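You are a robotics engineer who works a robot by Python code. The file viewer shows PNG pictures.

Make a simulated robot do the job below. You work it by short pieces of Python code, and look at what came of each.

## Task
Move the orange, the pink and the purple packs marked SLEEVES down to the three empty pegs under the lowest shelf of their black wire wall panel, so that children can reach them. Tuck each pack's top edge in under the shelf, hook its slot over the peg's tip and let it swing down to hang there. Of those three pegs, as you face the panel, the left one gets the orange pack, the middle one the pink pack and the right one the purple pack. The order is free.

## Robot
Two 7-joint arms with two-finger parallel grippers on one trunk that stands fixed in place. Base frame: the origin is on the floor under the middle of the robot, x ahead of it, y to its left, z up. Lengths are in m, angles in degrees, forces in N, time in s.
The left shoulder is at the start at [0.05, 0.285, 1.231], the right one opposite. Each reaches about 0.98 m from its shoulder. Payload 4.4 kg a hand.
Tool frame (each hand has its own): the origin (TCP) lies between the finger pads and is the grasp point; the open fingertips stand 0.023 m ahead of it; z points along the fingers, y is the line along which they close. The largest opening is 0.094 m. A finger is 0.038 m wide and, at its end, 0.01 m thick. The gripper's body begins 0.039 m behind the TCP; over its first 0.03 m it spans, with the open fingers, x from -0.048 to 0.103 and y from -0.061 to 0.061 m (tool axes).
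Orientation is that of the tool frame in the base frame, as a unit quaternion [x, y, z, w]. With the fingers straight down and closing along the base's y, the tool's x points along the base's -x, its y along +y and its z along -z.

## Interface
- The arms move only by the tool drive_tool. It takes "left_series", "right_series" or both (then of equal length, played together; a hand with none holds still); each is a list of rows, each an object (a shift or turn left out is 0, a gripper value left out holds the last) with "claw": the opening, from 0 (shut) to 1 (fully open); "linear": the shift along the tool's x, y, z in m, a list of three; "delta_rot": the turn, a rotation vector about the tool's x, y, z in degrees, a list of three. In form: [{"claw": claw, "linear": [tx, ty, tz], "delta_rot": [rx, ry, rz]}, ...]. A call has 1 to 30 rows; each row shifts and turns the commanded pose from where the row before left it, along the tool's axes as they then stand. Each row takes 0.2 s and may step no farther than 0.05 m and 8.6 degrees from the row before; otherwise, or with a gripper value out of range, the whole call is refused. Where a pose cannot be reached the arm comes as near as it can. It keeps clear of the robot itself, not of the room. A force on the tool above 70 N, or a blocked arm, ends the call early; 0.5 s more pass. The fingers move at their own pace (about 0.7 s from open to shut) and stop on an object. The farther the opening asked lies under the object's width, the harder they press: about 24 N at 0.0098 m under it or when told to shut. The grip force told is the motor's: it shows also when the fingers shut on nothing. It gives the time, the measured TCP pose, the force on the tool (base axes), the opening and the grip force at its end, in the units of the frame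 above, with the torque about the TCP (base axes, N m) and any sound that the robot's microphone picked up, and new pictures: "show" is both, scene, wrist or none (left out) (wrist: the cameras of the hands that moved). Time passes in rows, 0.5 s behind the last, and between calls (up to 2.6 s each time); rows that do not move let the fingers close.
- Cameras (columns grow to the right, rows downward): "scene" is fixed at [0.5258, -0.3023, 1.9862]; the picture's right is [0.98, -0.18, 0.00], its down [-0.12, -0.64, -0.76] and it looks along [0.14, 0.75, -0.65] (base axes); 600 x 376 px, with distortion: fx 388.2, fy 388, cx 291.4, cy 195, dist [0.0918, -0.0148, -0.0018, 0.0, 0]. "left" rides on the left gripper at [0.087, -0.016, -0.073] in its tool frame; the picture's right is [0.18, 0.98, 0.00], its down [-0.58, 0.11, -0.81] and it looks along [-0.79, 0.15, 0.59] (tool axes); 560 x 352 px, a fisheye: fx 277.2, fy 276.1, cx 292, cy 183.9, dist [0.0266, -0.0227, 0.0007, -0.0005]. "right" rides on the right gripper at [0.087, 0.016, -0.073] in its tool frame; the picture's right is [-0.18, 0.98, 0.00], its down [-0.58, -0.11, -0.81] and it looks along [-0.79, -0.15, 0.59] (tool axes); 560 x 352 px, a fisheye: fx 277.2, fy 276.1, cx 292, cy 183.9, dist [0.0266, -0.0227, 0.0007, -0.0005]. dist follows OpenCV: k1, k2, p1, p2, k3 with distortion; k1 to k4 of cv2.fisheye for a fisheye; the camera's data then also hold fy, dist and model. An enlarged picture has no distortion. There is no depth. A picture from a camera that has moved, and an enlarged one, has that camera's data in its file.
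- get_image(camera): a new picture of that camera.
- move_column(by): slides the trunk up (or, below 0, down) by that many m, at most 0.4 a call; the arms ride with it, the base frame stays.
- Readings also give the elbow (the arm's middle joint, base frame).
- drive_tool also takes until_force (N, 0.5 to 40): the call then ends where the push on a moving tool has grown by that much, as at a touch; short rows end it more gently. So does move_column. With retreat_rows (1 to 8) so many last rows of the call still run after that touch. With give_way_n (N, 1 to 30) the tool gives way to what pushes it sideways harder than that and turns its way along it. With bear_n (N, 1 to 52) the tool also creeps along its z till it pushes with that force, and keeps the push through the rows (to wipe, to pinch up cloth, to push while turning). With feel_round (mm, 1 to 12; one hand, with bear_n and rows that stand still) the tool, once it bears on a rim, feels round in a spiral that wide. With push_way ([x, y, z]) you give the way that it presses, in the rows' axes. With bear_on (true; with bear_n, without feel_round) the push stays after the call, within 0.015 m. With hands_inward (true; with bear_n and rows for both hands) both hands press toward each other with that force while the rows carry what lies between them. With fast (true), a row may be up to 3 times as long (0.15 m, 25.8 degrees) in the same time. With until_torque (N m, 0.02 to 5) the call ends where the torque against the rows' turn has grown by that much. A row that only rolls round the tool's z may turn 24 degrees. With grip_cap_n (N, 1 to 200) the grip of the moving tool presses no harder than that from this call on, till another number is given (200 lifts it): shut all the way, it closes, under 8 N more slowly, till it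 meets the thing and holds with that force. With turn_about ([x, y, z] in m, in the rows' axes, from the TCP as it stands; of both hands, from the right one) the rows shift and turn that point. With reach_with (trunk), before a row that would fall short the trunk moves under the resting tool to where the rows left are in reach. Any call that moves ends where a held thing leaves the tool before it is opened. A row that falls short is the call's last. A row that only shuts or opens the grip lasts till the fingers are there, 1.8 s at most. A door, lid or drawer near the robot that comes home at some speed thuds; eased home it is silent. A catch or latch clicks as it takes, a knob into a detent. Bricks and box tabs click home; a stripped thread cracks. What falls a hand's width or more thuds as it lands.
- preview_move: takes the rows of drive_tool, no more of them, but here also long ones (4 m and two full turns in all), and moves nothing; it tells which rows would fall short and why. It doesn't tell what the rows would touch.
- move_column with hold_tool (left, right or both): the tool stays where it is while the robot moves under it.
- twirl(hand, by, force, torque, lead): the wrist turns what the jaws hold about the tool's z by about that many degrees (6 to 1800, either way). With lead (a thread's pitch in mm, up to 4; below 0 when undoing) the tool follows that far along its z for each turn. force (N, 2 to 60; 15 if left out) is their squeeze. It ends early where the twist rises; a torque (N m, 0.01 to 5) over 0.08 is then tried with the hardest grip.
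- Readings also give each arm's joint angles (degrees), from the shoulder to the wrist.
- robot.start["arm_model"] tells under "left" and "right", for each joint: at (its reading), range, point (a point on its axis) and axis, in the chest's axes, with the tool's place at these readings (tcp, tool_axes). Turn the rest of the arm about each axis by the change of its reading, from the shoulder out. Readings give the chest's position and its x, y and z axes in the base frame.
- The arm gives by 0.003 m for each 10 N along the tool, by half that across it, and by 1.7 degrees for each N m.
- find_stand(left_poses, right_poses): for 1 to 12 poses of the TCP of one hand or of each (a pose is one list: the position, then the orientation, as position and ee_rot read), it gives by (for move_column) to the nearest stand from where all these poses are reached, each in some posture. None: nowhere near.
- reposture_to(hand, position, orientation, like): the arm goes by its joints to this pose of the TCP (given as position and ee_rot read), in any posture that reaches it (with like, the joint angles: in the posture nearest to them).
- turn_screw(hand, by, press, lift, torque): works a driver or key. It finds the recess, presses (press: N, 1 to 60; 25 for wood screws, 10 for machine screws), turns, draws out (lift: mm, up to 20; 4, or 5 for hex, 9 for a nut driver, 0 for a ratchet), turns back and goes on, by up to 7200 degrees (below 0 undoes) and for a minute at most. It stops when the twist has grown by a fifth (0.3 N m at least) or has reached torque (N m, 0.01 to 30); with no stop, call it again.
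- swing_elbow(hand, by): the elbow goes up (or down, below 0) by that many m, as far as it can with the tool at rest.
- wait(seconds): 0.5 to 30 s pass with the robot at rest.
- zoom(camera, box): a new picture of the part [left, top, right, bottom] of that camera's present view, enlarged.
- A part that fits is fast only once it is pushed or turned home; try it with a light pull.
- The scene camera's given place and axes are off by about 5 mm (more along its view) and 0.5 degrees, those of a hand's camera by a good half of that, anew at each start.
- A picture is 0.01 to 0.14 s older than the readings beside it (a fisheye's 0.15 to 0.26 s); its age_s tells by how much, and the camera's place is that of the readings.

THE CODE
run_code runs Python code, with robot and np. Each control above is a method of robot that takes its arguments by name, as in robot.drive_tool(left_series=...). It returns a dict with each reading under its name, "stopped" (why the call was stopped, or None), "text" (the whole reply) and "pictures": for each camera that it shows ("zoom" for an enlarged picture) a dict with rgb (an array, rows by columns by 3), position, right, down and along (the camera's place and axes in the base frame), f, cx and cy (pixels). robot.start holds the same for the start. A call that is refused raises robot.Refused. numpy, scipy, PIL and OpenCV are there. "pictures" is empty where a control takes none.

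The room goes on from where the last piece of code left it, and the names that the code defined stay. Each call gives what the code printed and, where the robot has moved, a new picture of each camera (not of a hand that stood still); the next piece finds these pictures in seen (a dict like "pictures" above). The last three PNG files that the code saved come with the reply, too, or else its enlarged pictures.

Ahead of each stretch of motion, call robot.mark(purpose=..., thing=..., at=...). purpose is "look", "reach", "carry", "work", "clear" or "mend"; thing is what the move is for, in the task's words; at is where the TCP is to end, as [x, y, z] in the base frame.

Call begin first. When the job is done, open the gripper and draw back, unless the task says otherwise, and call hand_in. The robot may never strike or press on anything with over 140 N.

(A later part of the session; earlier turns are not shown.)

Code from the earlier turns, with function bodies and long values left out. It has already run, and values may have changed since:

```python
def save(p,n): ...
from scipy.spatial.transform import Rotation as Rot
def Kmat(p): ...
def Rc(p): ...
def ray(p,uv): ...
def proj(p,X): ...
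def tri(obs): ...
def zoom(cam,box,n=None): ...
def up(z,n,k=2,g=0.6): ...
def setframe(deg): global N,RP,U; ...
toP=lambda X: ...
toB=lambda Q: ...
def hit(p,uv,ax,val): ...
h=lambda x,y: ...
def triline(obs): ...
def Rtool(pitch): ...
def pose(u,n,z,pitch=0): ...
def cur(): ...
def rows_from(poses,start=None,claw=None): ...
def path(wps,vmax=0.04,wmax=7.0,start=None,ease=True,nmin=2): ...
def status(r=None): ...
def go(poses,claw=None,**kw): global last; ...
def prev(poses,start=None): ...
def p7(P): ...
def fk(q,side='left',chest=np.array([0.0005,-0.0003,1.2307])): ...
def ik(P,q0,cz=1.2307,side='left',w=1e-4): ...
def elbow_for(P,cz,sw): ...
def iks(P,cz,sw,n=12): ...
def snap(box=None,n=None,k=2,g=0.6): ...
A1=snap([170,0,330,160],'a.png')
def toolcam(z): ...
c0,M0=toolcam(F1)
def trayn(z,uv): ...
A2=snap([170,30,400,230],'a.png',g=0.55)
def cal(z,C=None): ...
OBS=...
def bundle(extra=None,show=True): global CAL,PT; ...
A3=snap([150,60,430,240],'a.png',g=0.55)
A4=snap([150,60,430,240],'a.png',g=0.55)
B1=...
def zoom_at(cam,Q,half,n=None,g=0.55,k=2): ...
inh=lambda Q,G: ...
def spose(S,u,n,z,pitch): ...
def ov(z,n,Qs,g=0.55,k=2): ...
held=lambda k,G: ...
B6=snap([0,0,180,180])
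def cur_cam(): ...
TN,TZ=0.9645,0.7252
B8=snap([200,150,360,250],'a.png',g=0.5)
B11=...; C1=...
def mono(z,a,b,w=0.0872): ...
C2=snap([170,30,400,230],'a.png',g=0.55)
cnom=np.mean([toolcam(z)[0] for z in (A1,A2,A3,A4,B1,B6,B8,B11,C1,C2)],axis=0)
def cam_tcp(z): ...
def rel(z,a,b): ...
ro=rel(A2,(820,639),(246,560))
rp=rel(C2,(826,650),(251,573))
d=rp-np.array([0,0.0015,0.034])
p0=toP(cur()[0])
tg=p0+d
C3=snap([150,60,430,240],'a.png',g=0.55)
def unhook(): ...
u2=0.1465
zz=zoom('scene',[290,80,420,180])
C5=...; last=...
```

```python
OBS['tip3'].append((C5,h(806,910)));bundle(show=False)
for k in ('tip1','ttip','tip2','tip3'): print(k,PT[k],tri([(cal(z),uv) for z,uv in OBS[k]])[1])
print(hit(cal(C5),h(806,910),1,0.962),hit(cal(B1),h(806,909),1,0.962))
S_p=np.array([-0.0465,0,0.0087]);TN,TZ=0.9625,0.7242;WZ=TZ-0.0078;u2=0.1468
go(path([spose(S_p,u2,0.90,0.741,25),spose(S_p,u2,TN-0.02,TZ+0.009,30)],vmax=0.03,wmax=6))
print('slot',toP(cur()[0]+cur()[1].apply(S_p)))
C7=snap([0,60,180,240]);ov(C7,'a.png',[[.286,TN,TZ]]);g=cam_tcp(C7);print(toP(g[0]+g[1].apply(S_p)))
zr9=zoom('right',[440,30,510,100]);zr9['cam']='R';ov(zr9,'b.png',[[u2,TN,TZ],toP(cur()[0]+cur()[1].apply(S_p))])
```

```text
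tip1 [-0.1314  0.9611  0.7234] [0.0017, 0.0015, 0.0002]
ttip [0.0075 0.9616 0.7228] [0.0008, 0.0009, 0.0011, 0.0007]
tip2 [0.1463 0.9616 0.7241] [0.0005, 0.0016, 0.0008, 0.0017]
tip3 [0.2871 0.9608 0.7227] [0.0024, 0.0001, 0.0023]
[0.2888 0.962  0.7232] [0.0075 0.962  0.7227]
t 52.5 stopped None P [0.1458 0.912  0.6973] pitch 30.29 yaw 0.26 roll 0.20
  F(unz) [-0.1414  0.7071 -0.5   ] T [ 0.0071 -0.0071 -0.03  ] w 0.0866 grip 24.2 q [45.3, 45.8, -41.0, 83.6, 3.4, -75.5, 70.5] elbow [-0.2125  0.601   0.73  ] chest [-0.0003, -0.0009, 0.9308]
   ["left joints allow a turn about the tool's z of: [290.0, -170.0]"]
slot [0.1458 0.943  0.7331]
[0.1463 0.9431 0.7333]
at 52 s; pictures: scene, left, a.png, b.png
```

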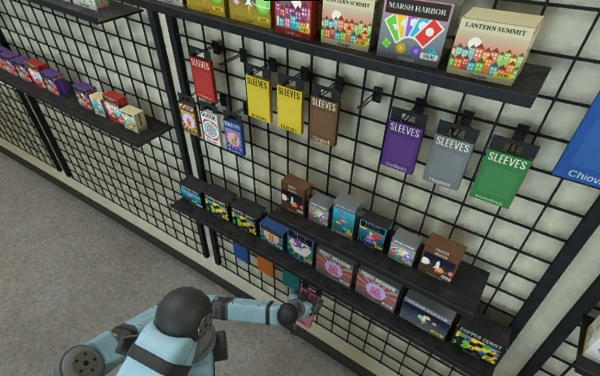

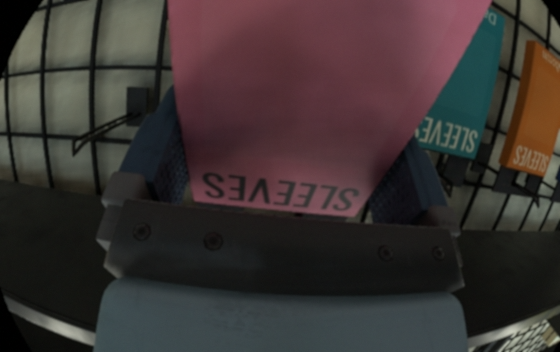

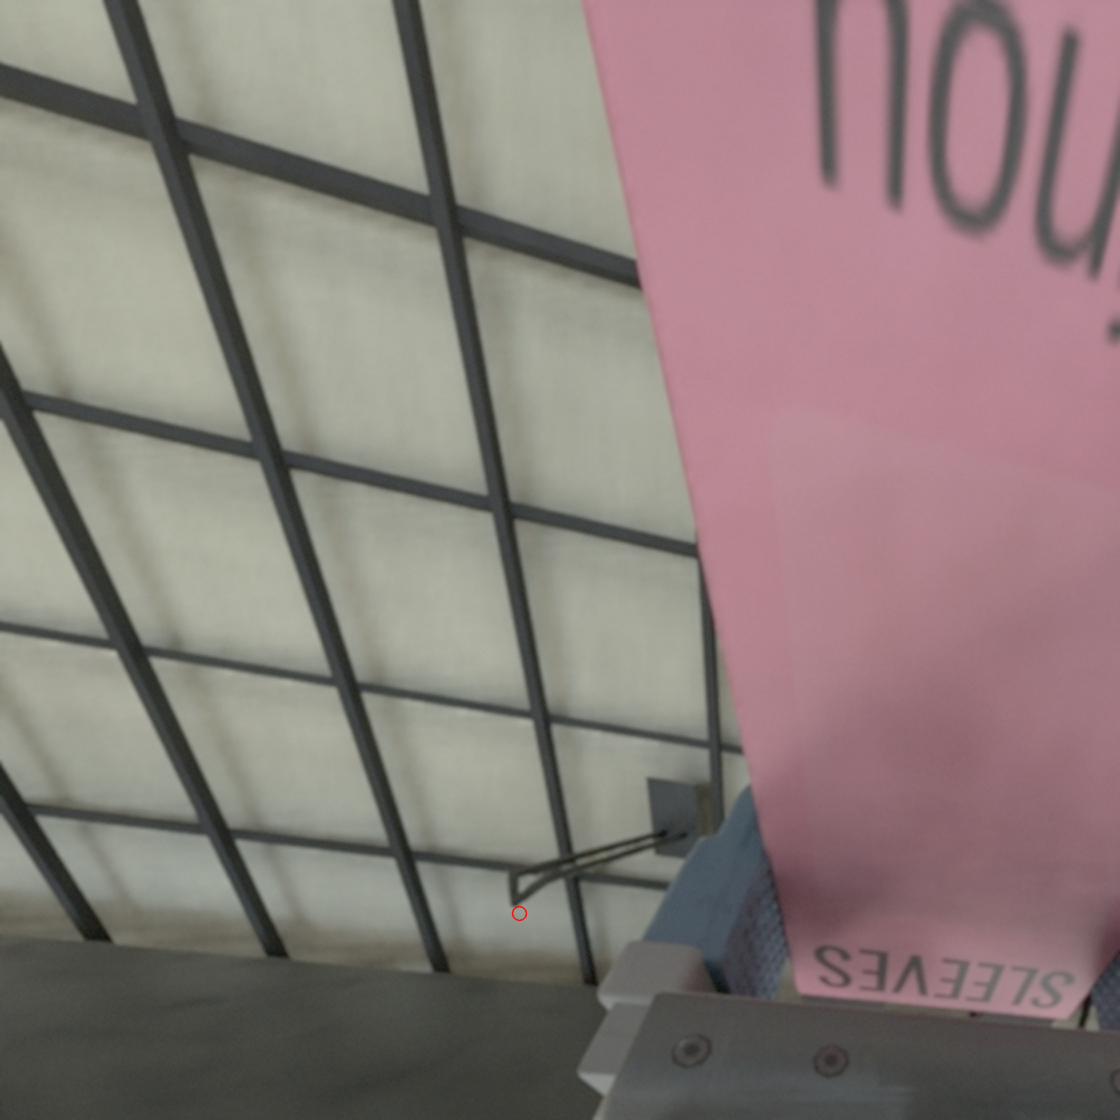

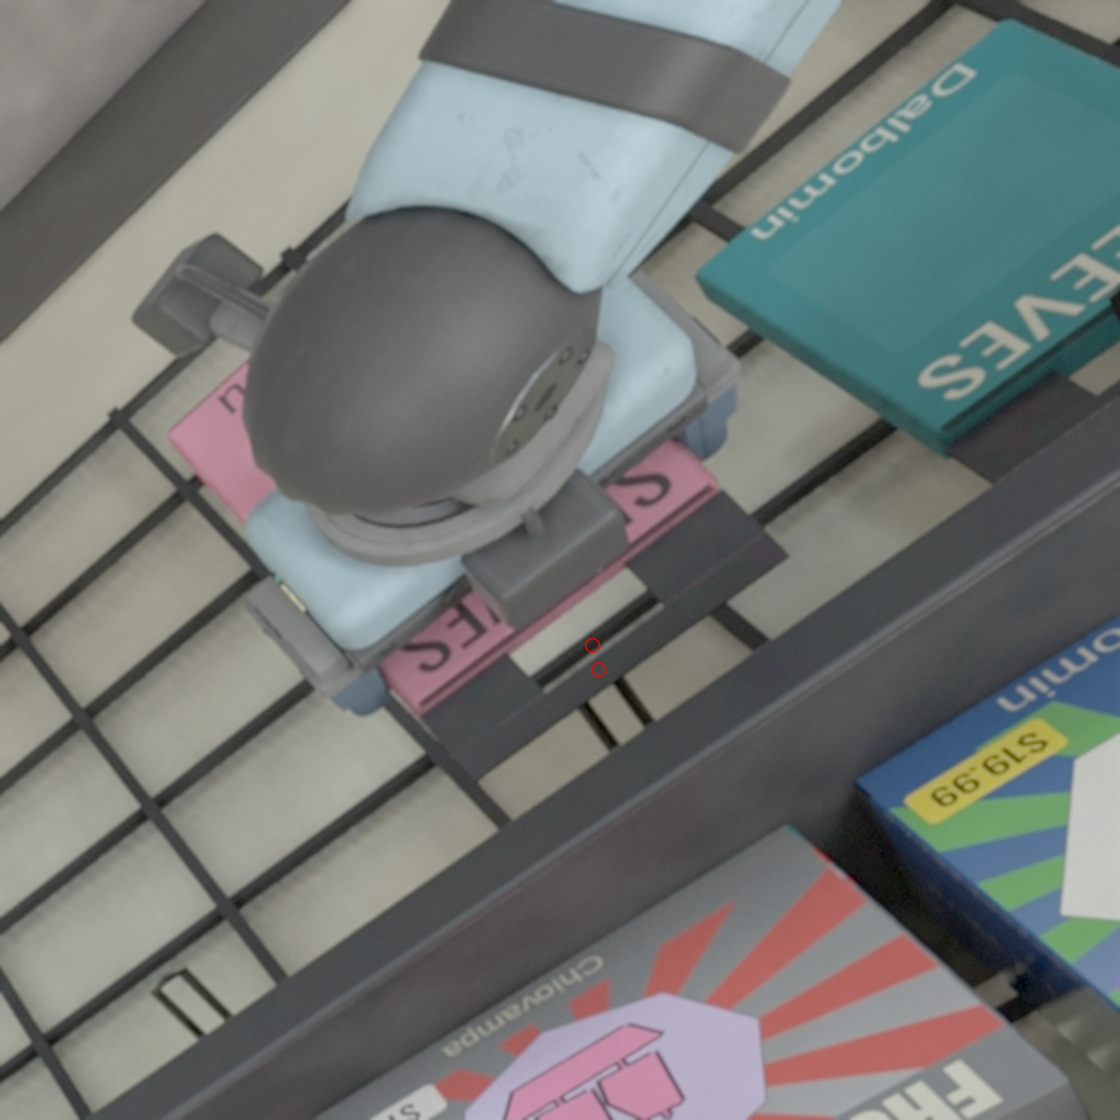

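```python
X,e=tri([(cal(C7),h(514,905)),(cal(C5),h(806,910))]);print(toP(X),e,hit(cal(C7),h(514,905),1,0.962))
TN,TZ=0.962,0.723;WZ=TZ-0.0078;u2=0.148
def hook(S,u):
    go(path([spose(S,u,TN-0.008,TZ+0.003,30),spose(S,u,TN,TZ-0.0005,30),spose(S,u,TN+0.011,WZ+0.001,30),spose(S,u,TN+0.033,WZ-0.001,27)],vmax=0.008,ease=False),until_force=4)
    print('slot',toP(cur()[0]+cur()[1].apply(S)))
hook(S_p,u2)
zr9=zoom('right',[440,30,510,100]);zr9['cam']='R';ov(zr9,'b.png',[])
C8=snap([200,150,360,250],'c.png',g=0.5)
```

```text
[0.292  0.9684 0.7248] [0.0009, 0.0009] [0.2866 0.962  0.7213]
t 55.2 stopped None P [0.147  0.9657 0.6762] pitch 27.32 yaw -0.27 roll 0.01
  F(unz) [ 0.2828  0.1414 -0.7   ] T [ 0.0354 -0.0212  0.02  ] w 0.0866 grip 23.8 q [47.6, 42.8, -41.4, 71.8, -0.4, -65.6, 70.2] elbow [-0.1899  0.6041  0.7313] chest [-0.0004, -0.0008, 0.9308]
   ["left joints allow a turn about the tool's z of: [290.0, -350.0]"]
slot [0.1472 0.9948 0.7135]
at 55 s; pictures: scene, left, b.png, c.png
```

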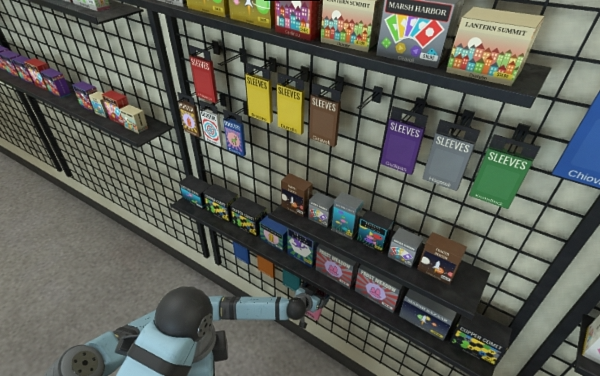

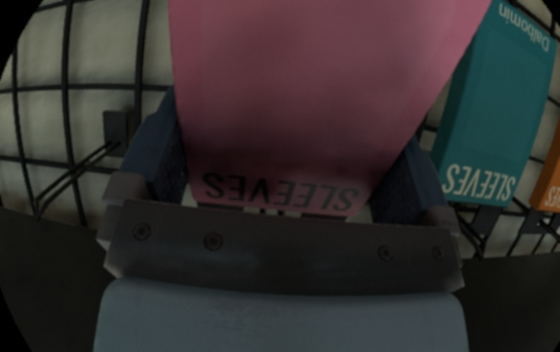

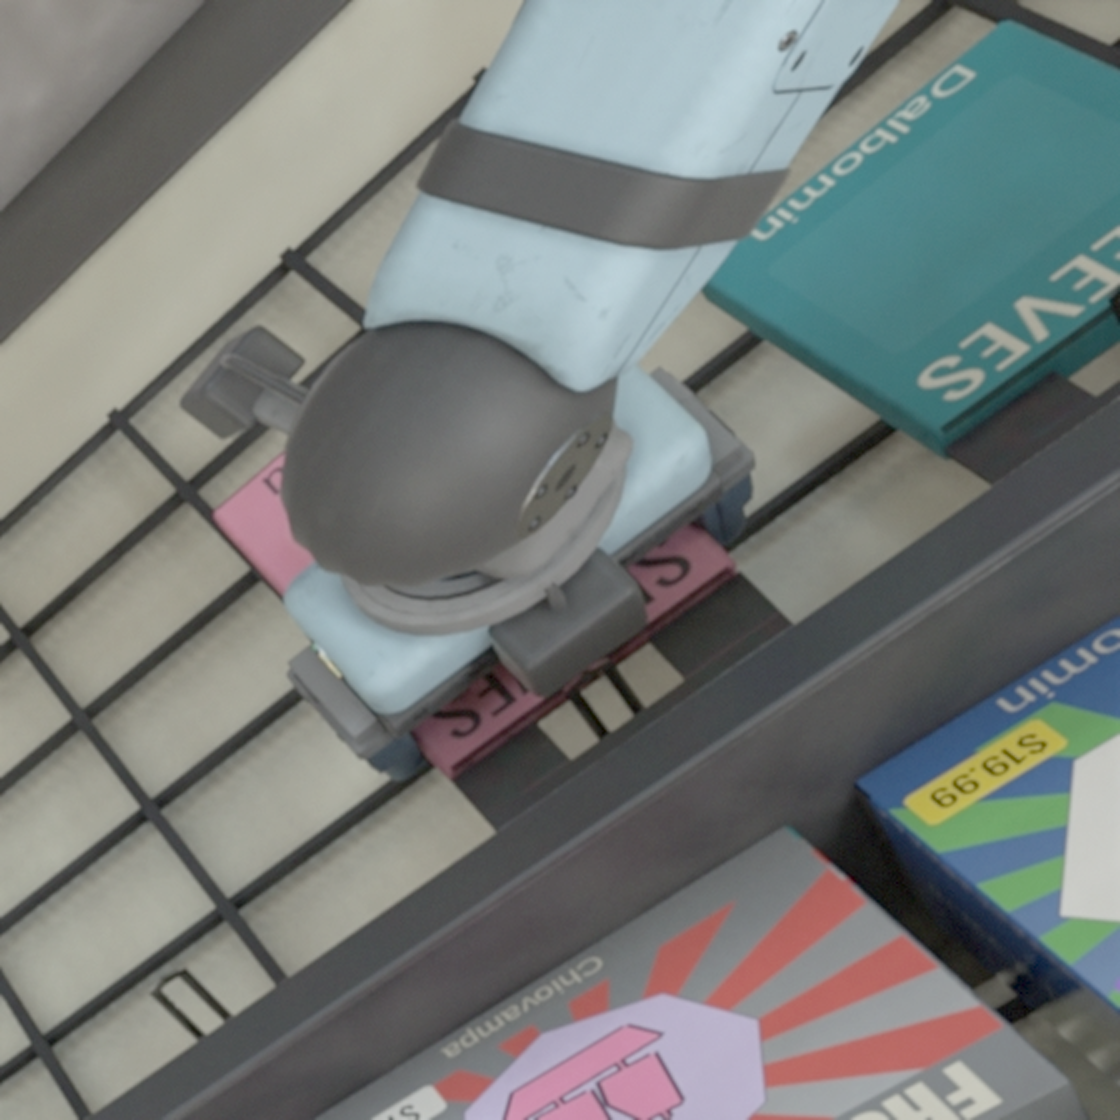

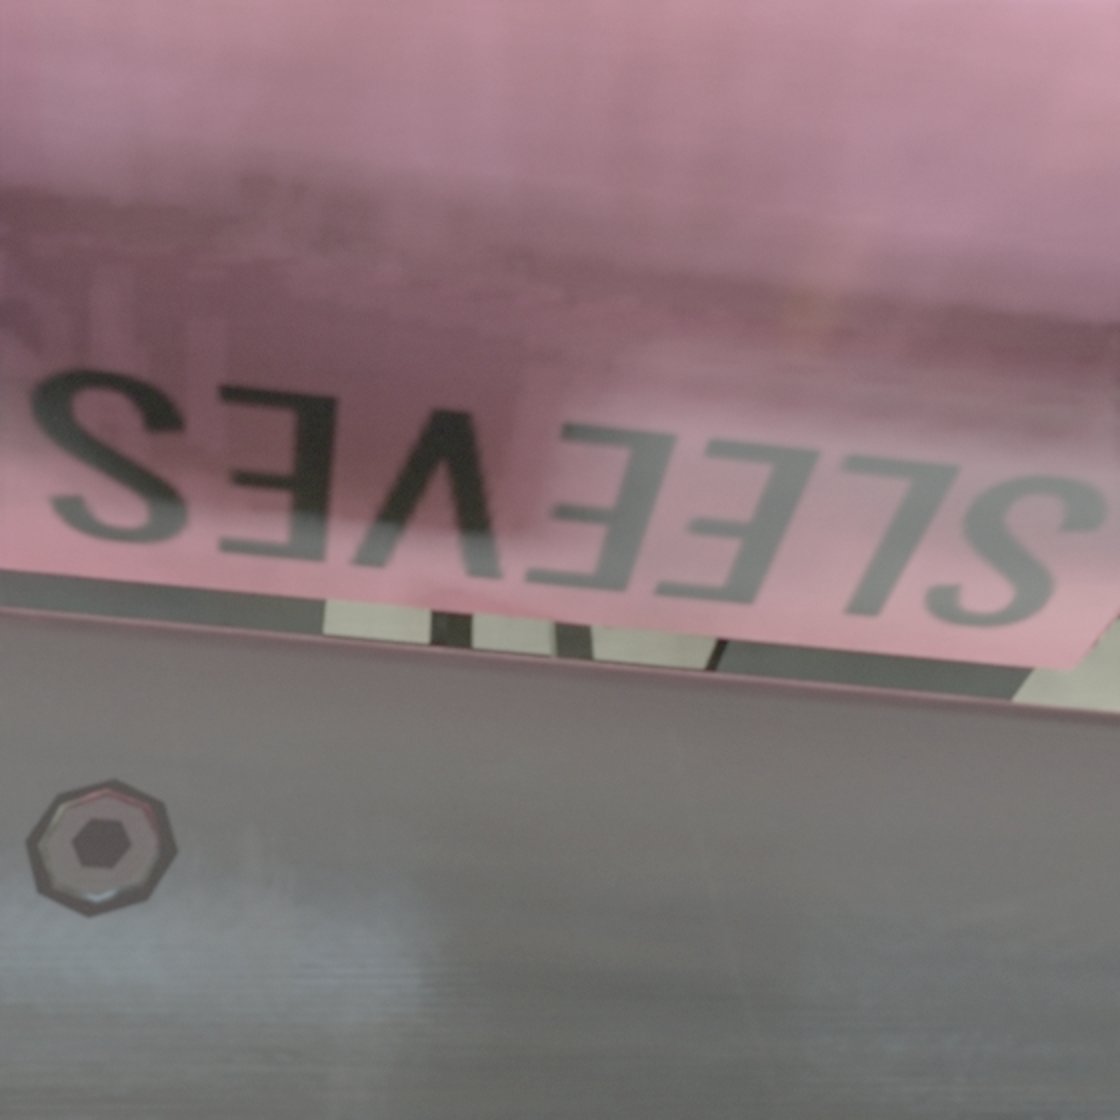

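```python
C9=snap([0,110,140,250],'a.png',g=0.5)
def swing(T,u,name):
    global last
    go(path([spose(T,u,1.002,0.7203,20),spose(T,u,1.003,0.7193,13),spose(T,u,1.004,0.7185,6)],vmax=0.008,wmax=4,ease=False),until_force=4)
    print('T',toP(cur()[0]+cur()[1].apply(T)))
    if not last['stopped']:
        robot.mark(purpose='clear',thing=name,at=[float(x) for x in toB([u,0.93,.667])])
        last=robot.drive_tool(left_series=[{'claw':1.0}]);status()
T_p=np.array([-0.0558,0,0.0087])
swing(T_p,0.148,'pink SLEEVES pack')
C10=snap([150,60,430,240],'b.png',g=0.5)
```

```text
t 56.7 stopped stopped in row 5 (left hand): the force on the tool changed by as much as was asked; the commanded pose now lies on the row's line, as far along as the tool got P [0.1485 0.9795 0.668 ] pitch 15.74 yaw 0.38 roll -0.12
  F(unz) [ 0.1414 -0.7071  0.8   ] T [ 0.0212 -0.0212  0.01  ] w 0.0866 grip 24.3 q [46.4, 41.5, -42.9, 68.5, -15.5, -60.2, 79.9] elbow [-0.1808  0.6007  0.7183] chest [-0.0005, -0.0009, 0.9308]
   ["left joints allow a turn about the tool's z of: [300.0, -350.0]", "stopped in row 5 (left hand): the force on the tool changed by as much as was asked; the commanded pose now lies on the row's line, as far along as the tool got"]
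T [0.1482 1.003  0.7193]
at 57 s; pictures: scene, left, a.png, b.png
```

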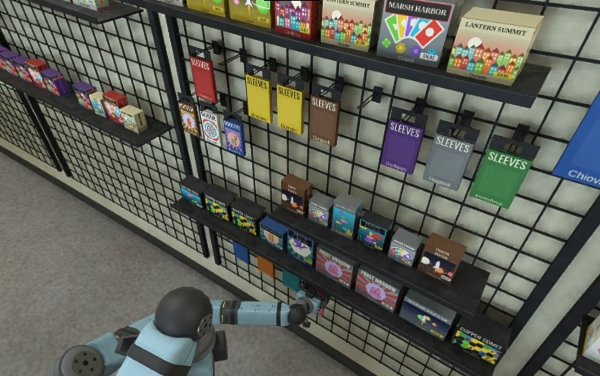

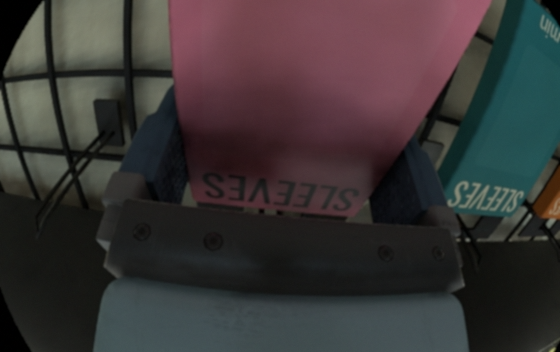

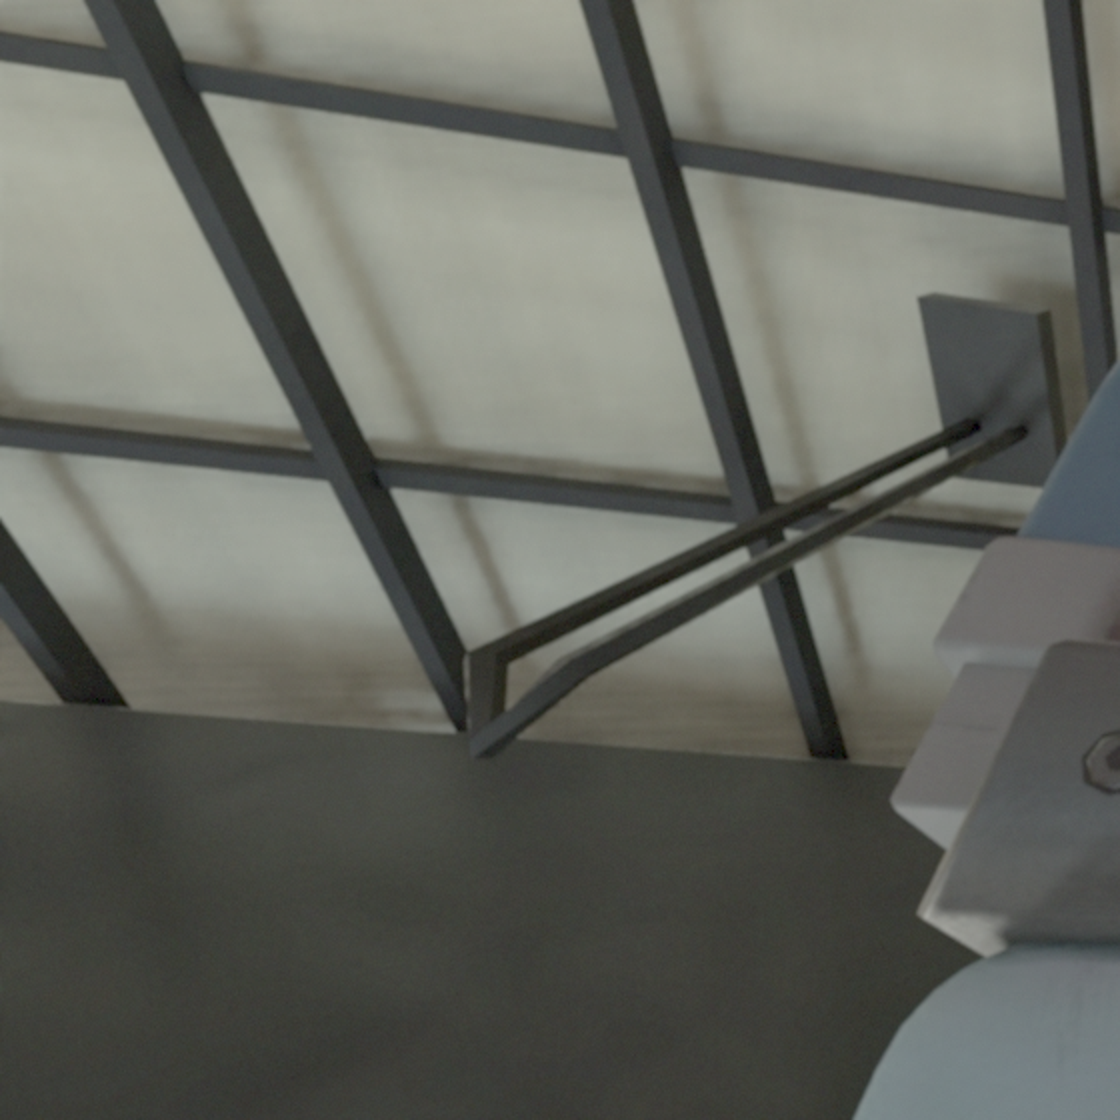

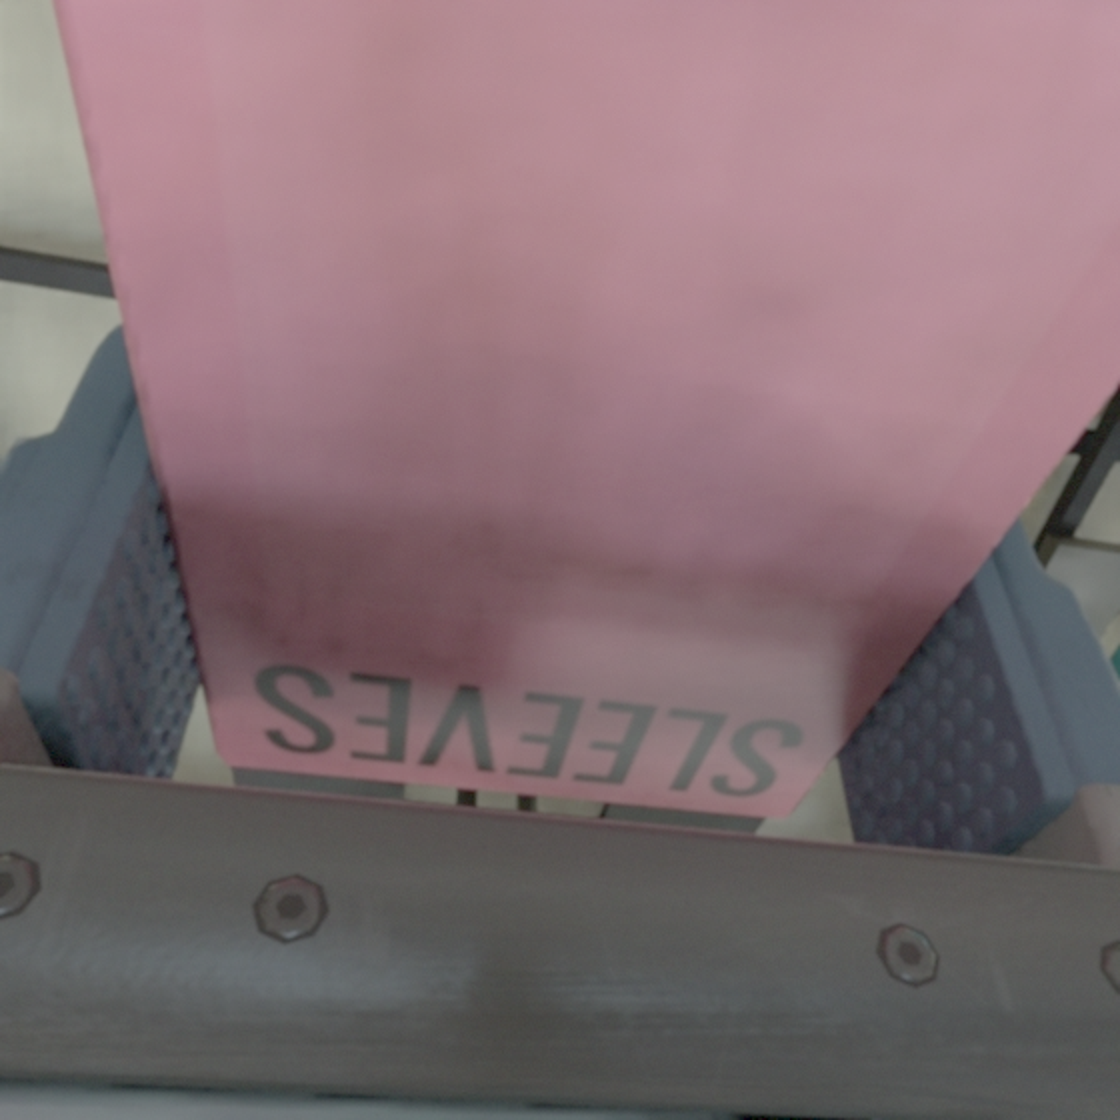

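```python
uu=0.1492
go(path([spose(T_p,uu,1.003,0.7205,12),spose(T_p,uu,1.003,0.7205,6)],vmax=0.008,wmax=4,ease=False),until_force=5)
print('T',toP(cur()[0]+cur()[1].apply(T_p)))
if not last['stopped']:
    robot.mark(purpose='clear',thing='pink SLEEVES pack',at=[float(x) for x in toB([uu,0.93,.667])])
    last=robot.drive_tool(left_series=[{'claw':1.0}]);status()
C10=snap([150,60,430,240],'b.png',g=0.5)
```

```text
t 57.7 stopped None P [0.1484 0.9889 0.666 ] pitch 6.46 yaw -0.03 roll -0.13
  F(unz) [-0.5657  0.5657 -0.8   ] T [-0.0424  0.      0.02  ] w 0.0866 grip 24.0 q [45.9, 40.4, -44.2, 65.1, -28.3, -56.9, 88.8] elbow [-0.1815  0.5964  0.7123] chest [-0.0004, -0.0008, 0.9308]
   ["left joints allow a turn about the tool's z of: [300.0, -350.0]"]
T [0.1483 1.0038 0.7205]
t 58.2 stopped None P [0.1484 0.9889 0.666 ] pitch 6.43 yaw -0.11 roll -0.06
  F(unz) [0.1414 0.5657 0.3   ] T [0.0424 0.0283 0.01  ] w 0.0941 grip 0.0 q [45.9, 40.4, -44.2, 65.0, -28.3, -56.8, 88.8] elbow [-0.1815  0.5964  0.7123] chest [-0.0005, -0.0009, 0.9308]
   ["left joints allow a turn about the tool's z of: [300.0, -350.0]"]
at 58 s; pictures: scene, left, b.png
```

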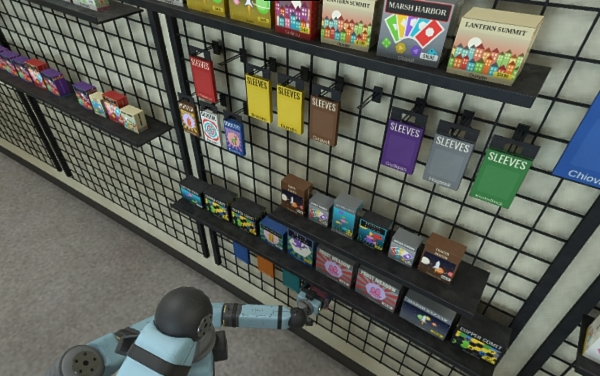

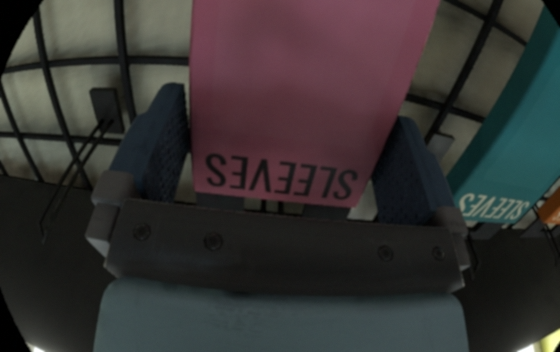

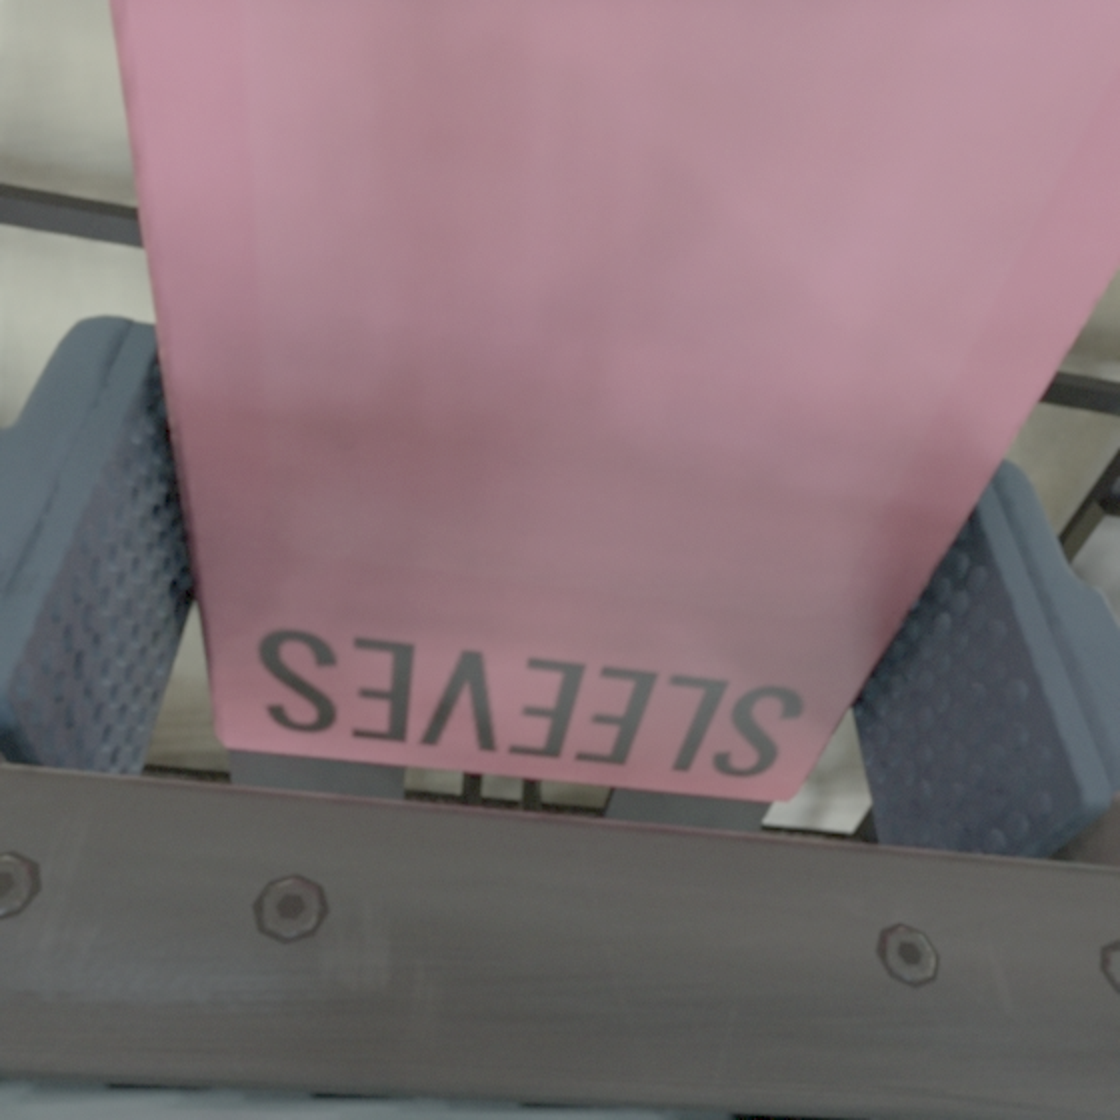

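```python
uu=toP(cur()[0])[0]
t1=robot.preview_move(left_series=rows_from([pose(uu,0.93,0.668,6),pose(.19,0.83,0.77,3),pose(.343,0.83,1.04,0),pose(.343,1.005,1.064,0),pose(.343,0.995,1.08,0)]))['text'];print(t1)
if 'every row' in t1:
    go(path([pose(uu,0.93,0.668,6)],vmax=0.03))
    C11=snap([30,0,430,230],'a.png',g=0.55)
    robot.mark(purpose='reach',thing='purple SLEEVES pack',at=[float(x) for x in toB([.343,0.999,1.464])])
    go(path([pose(uu+.01,0.875,0.685,5),pose(.2,0.83,0.77,3),pose(.343,0.83,1.045,0)],vmax=0.045))
    if not last['stopped'] and toP(cur()[0])[1]<0.84:
        last=robot.move_column(by=0.4);status()
        D1=snap([170,0,340,150]);ov(D1,'c.png',[PT['uTL'],PT['uTR']])
```

```text
every row is in reach
t 59.7 stopped None P [0.1492 0.9289 0.6666] pitch 6.12 yaw -0.05 roll 0.25
  F(unz) [0.0707 0.3536 0.3   ] T [0.0141 0.0283 0.01  ] w 0.0941 grip 0.0 q [40.9, 43.1, -44.3, 77.4, -27.9, -65.5, 87.9] elbow [-0.2077  0.5884  0.6996] chest [-0.0005, -0.0008, 0.9307]
   ["left joints allow a turn about the tool's z of: [310.0, -120.0]"]
t 62.9 stopped None P [0.3438 0.8252 1.0472] pitch 0.05 yaw 0.26 roll -0.33
  F(unz) [ 0.2828 -0.4243 -0.4   ] T [-0.0141  0.0283 -0.01  ] w 0.0941 grip 0.1 q [75.1, 22.0, -45.2, 74.8, -24.5, -85.4, 58.3] elbow [0.003  0.6125 0.8419] chest [-0.0005, -0.001, 0.9309]
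   ["left joints allow a turn about the tool's z of: [280.0, -140.0]"]
t 68.2 stopped None P [0.3437 0.826  1.4457] pitch -0.02 yaw 0.23 roll -0.36
  F(unz) [ 0.7778 -0.0707  0.9   ] T [0.     0.0141 0.01  ] w 0.0941 grip 0.0 q [75.2, 22.2, -45.5, 74.8, -24.3, -85.3, 58.5] elbow [0.0054 0.6119 1.2449] chest [-0.0011, 0.0005, 1.3312]
at 68 s; pictures: scene, right, left, a.png, c.png
```

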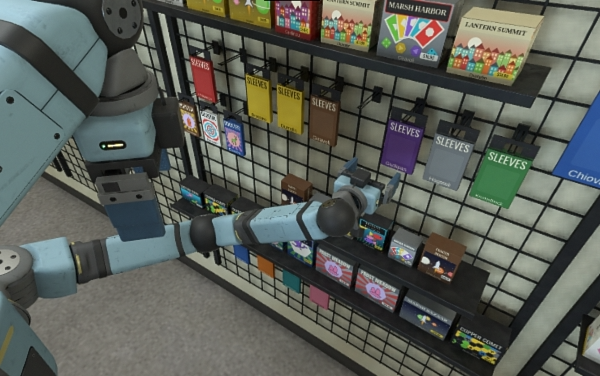

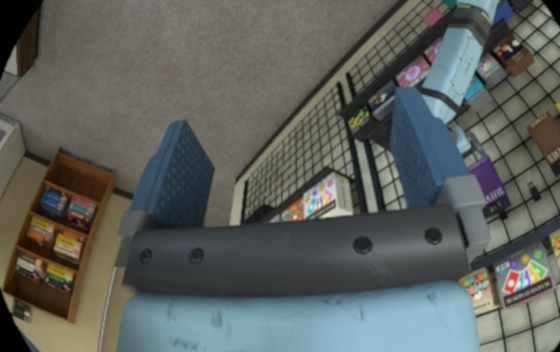

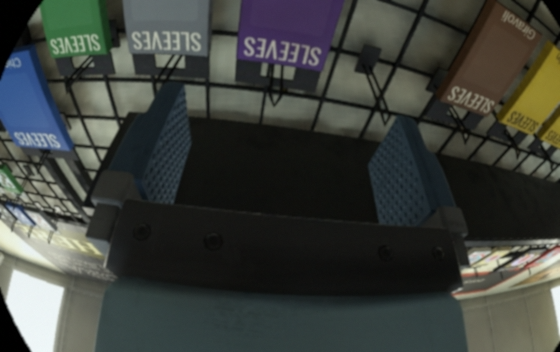

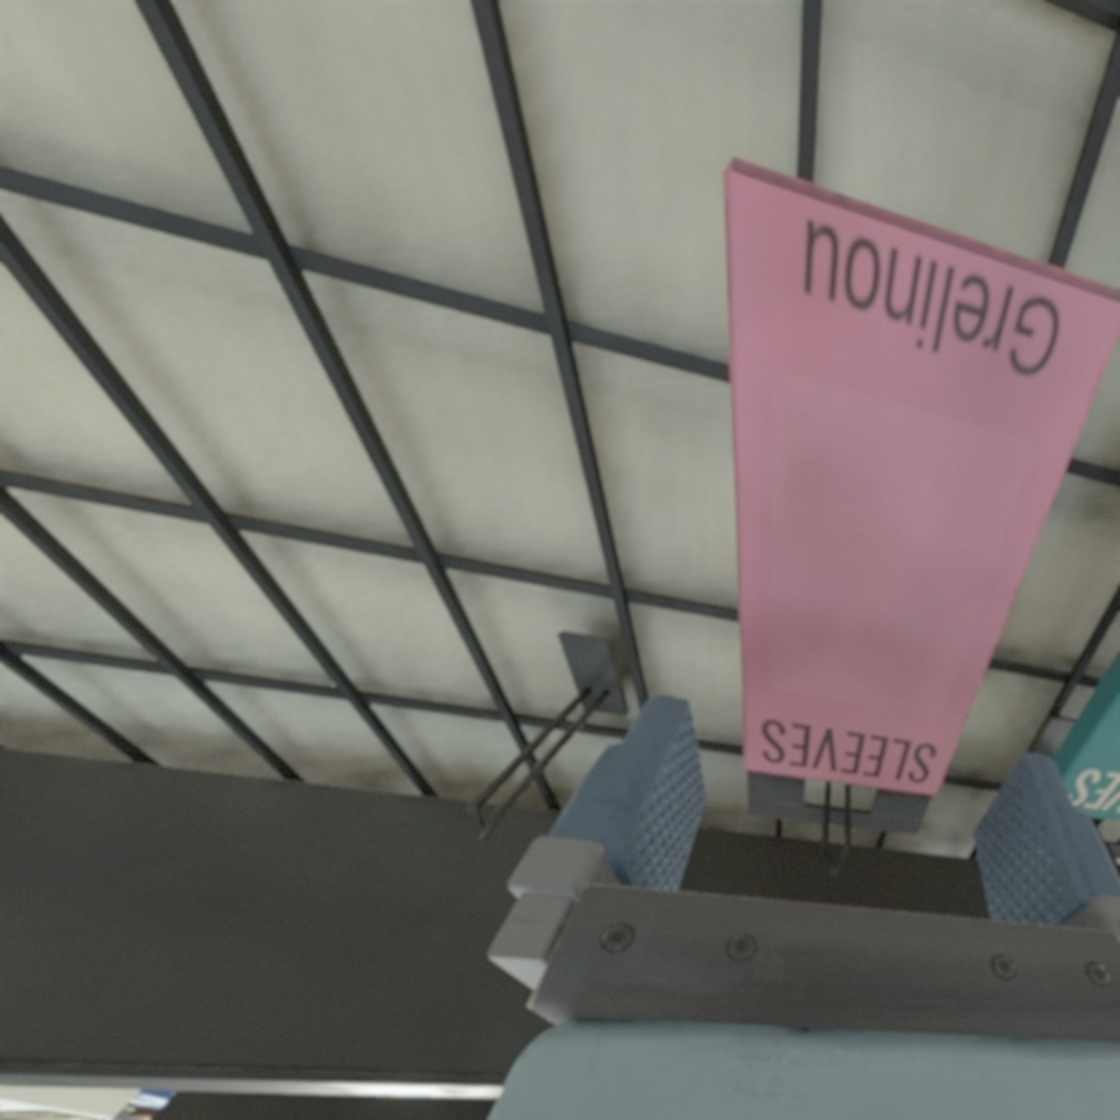

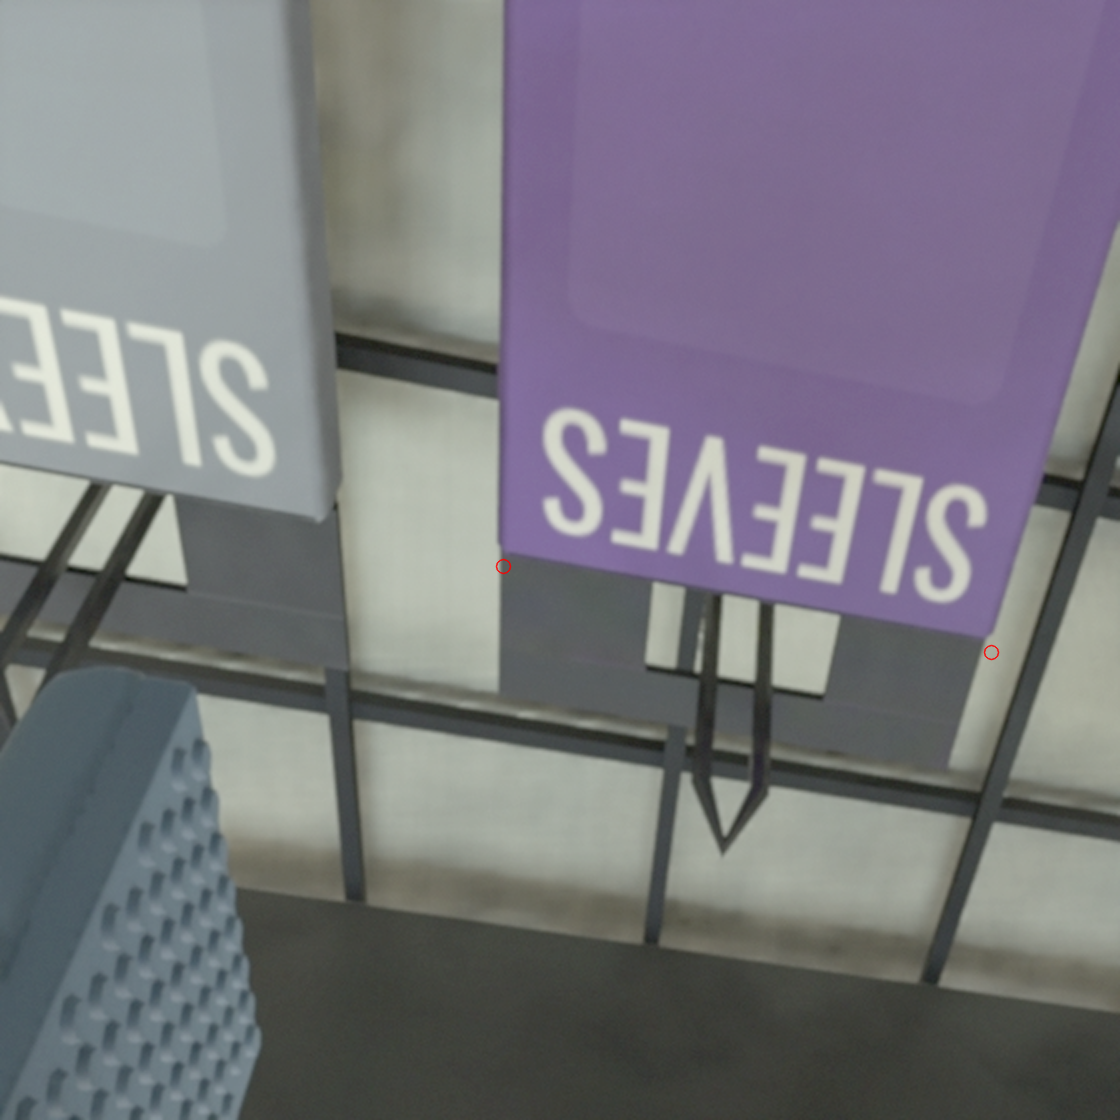

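```python
m=mono(D1,(992,639),(501,553));print(m,toP(cam_tcp(D1)[0]))
go(path([pose(.344,.945,1.465)]))
D2=snap([170,30,400,230],'a.png',g=0.55);print(toP(cam_tcp(D2)[0]))
```

```text
[0.3438 1.0019 1.4956] [0.3439 0.8262 1.4449]
t 69.4 stopped None P [0.345  0.9429 1.4703] pitch -0.09 yaw 0.15 roll 0.22
  F(unz) [ 1.2021  0.2121 -0.1   ] T [-0.0071  0.0071 -0.03  ] w 0.0941 grip 0.1 q [83.2, 19.3, -43.9, 50.0, -24.1, -67.0, 60.1] elbow [0.0284 0.6091 1.2983] chest [-0.0011, 0.0004, 1.3312]
   ["left joints allow a turn about the tool's z of: [260.0, -130.0]"]
[0.3444 0.9437 1.4699]
at 69 s; pictures: scene, left, a.png
```

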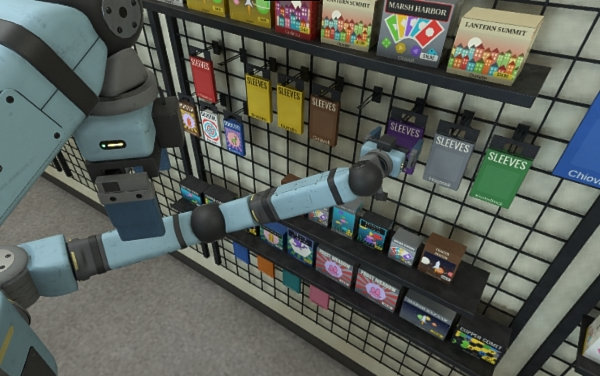

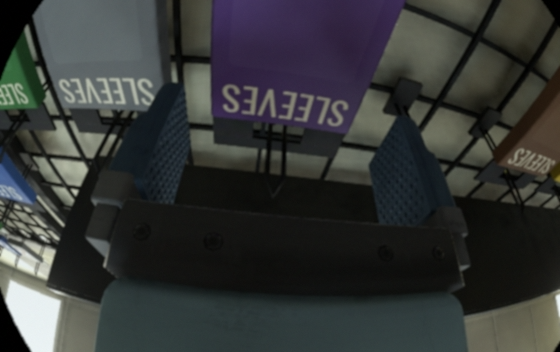

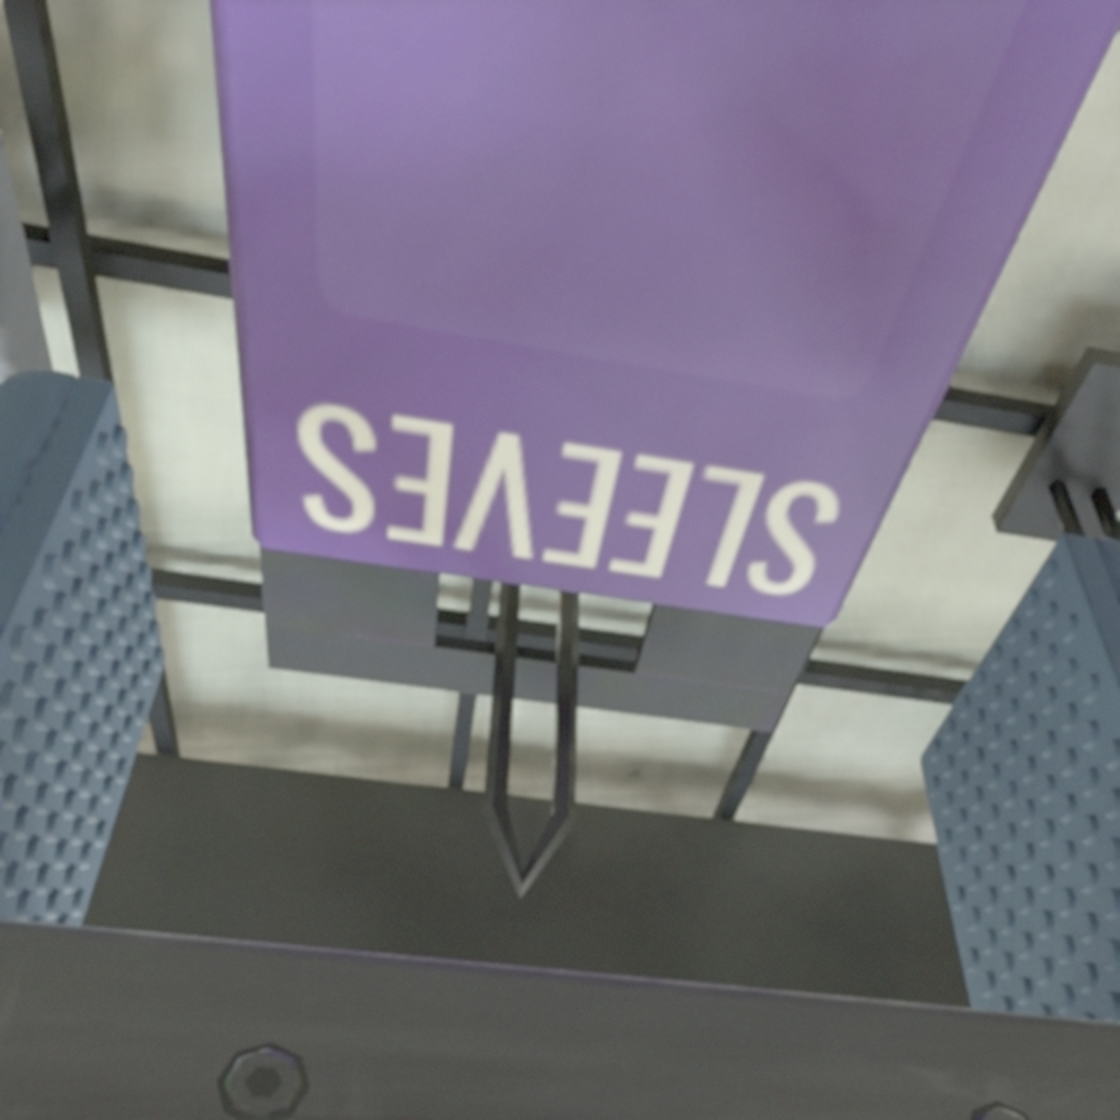

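```python
ru=rel(D2,(834,627),(255,546));print(ru)
d=ru-np.array([0,0.0015,0.034]);p0=toP(cur()[0]);tg=p0+d;print(d,tg)
assert abs(d[0])<0.004 and 0.045<d[1]<0.064 and abs(d[2])<0.011
pp=path([pose(tg[0],tg[1]-.029,tg[2]+.002),pose(*tg)],vmax=0.02)
t1=robot.preview_move(left_series=rows_from(pp))['text'];print(t1);assert 'every row' in t1
go(pp)
if abs(toP(cur()[0])[1]-tg[1])<0.005:
    last=robot.drive_tool(left_series=[{'claw':0.0}]);status()
D3=snap([150,60,430,240],'a.png',g=0.55)
zz=zoom('scene',[340,85,470,185]);up(zz,'b.png')
```

```text
[0.0001 0.0576 0.0271]
[ 0.0001  0.0561 -0.0069] [0.3451 0.999  1.4634]
every row is in reach
t 70.7 stopped None P [0.3434 1.0003 1.4613] pitch -0.22 yaw -0.10 roll -0.09
  F(unz) [-0.2828  0.4243 -0.2   ] T [-0.0071 -0.0071 -0.02  ] w 0.0941 grip 0.0 q [88.1, 15.9, -44.2, 32.3, -26.4, -55.3, 64.8] elbow [0.0503 0.5973 1.3318] chest [-0.0012, 0.0003, 1.3312]
   ["left joints allow a turn about the tool's z of: [250.0, -110.0]"]
t 71.7 stopped None P [0.3432 1.0005 1.4612] pitch -0.15 yaw -0.28 roll -0.06
  F(unz) [ 0.8485 -0.      0.7   ] T [-0.     -0.0141 -0.01  ] w 0.0865 grip 24.5 q [88.1, 15.9, -44.2, 32.3, -26.3, -55.3, 64.7] elbow [0.0503 0.5973 1.3318] chest [-0.0013, 0.0003, 1.3312]
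   ["left joints allow a turn about the tool's z of: [250.0, -110.0]"]
at 72 s; pictures: scene, left, a.png, b.png
```

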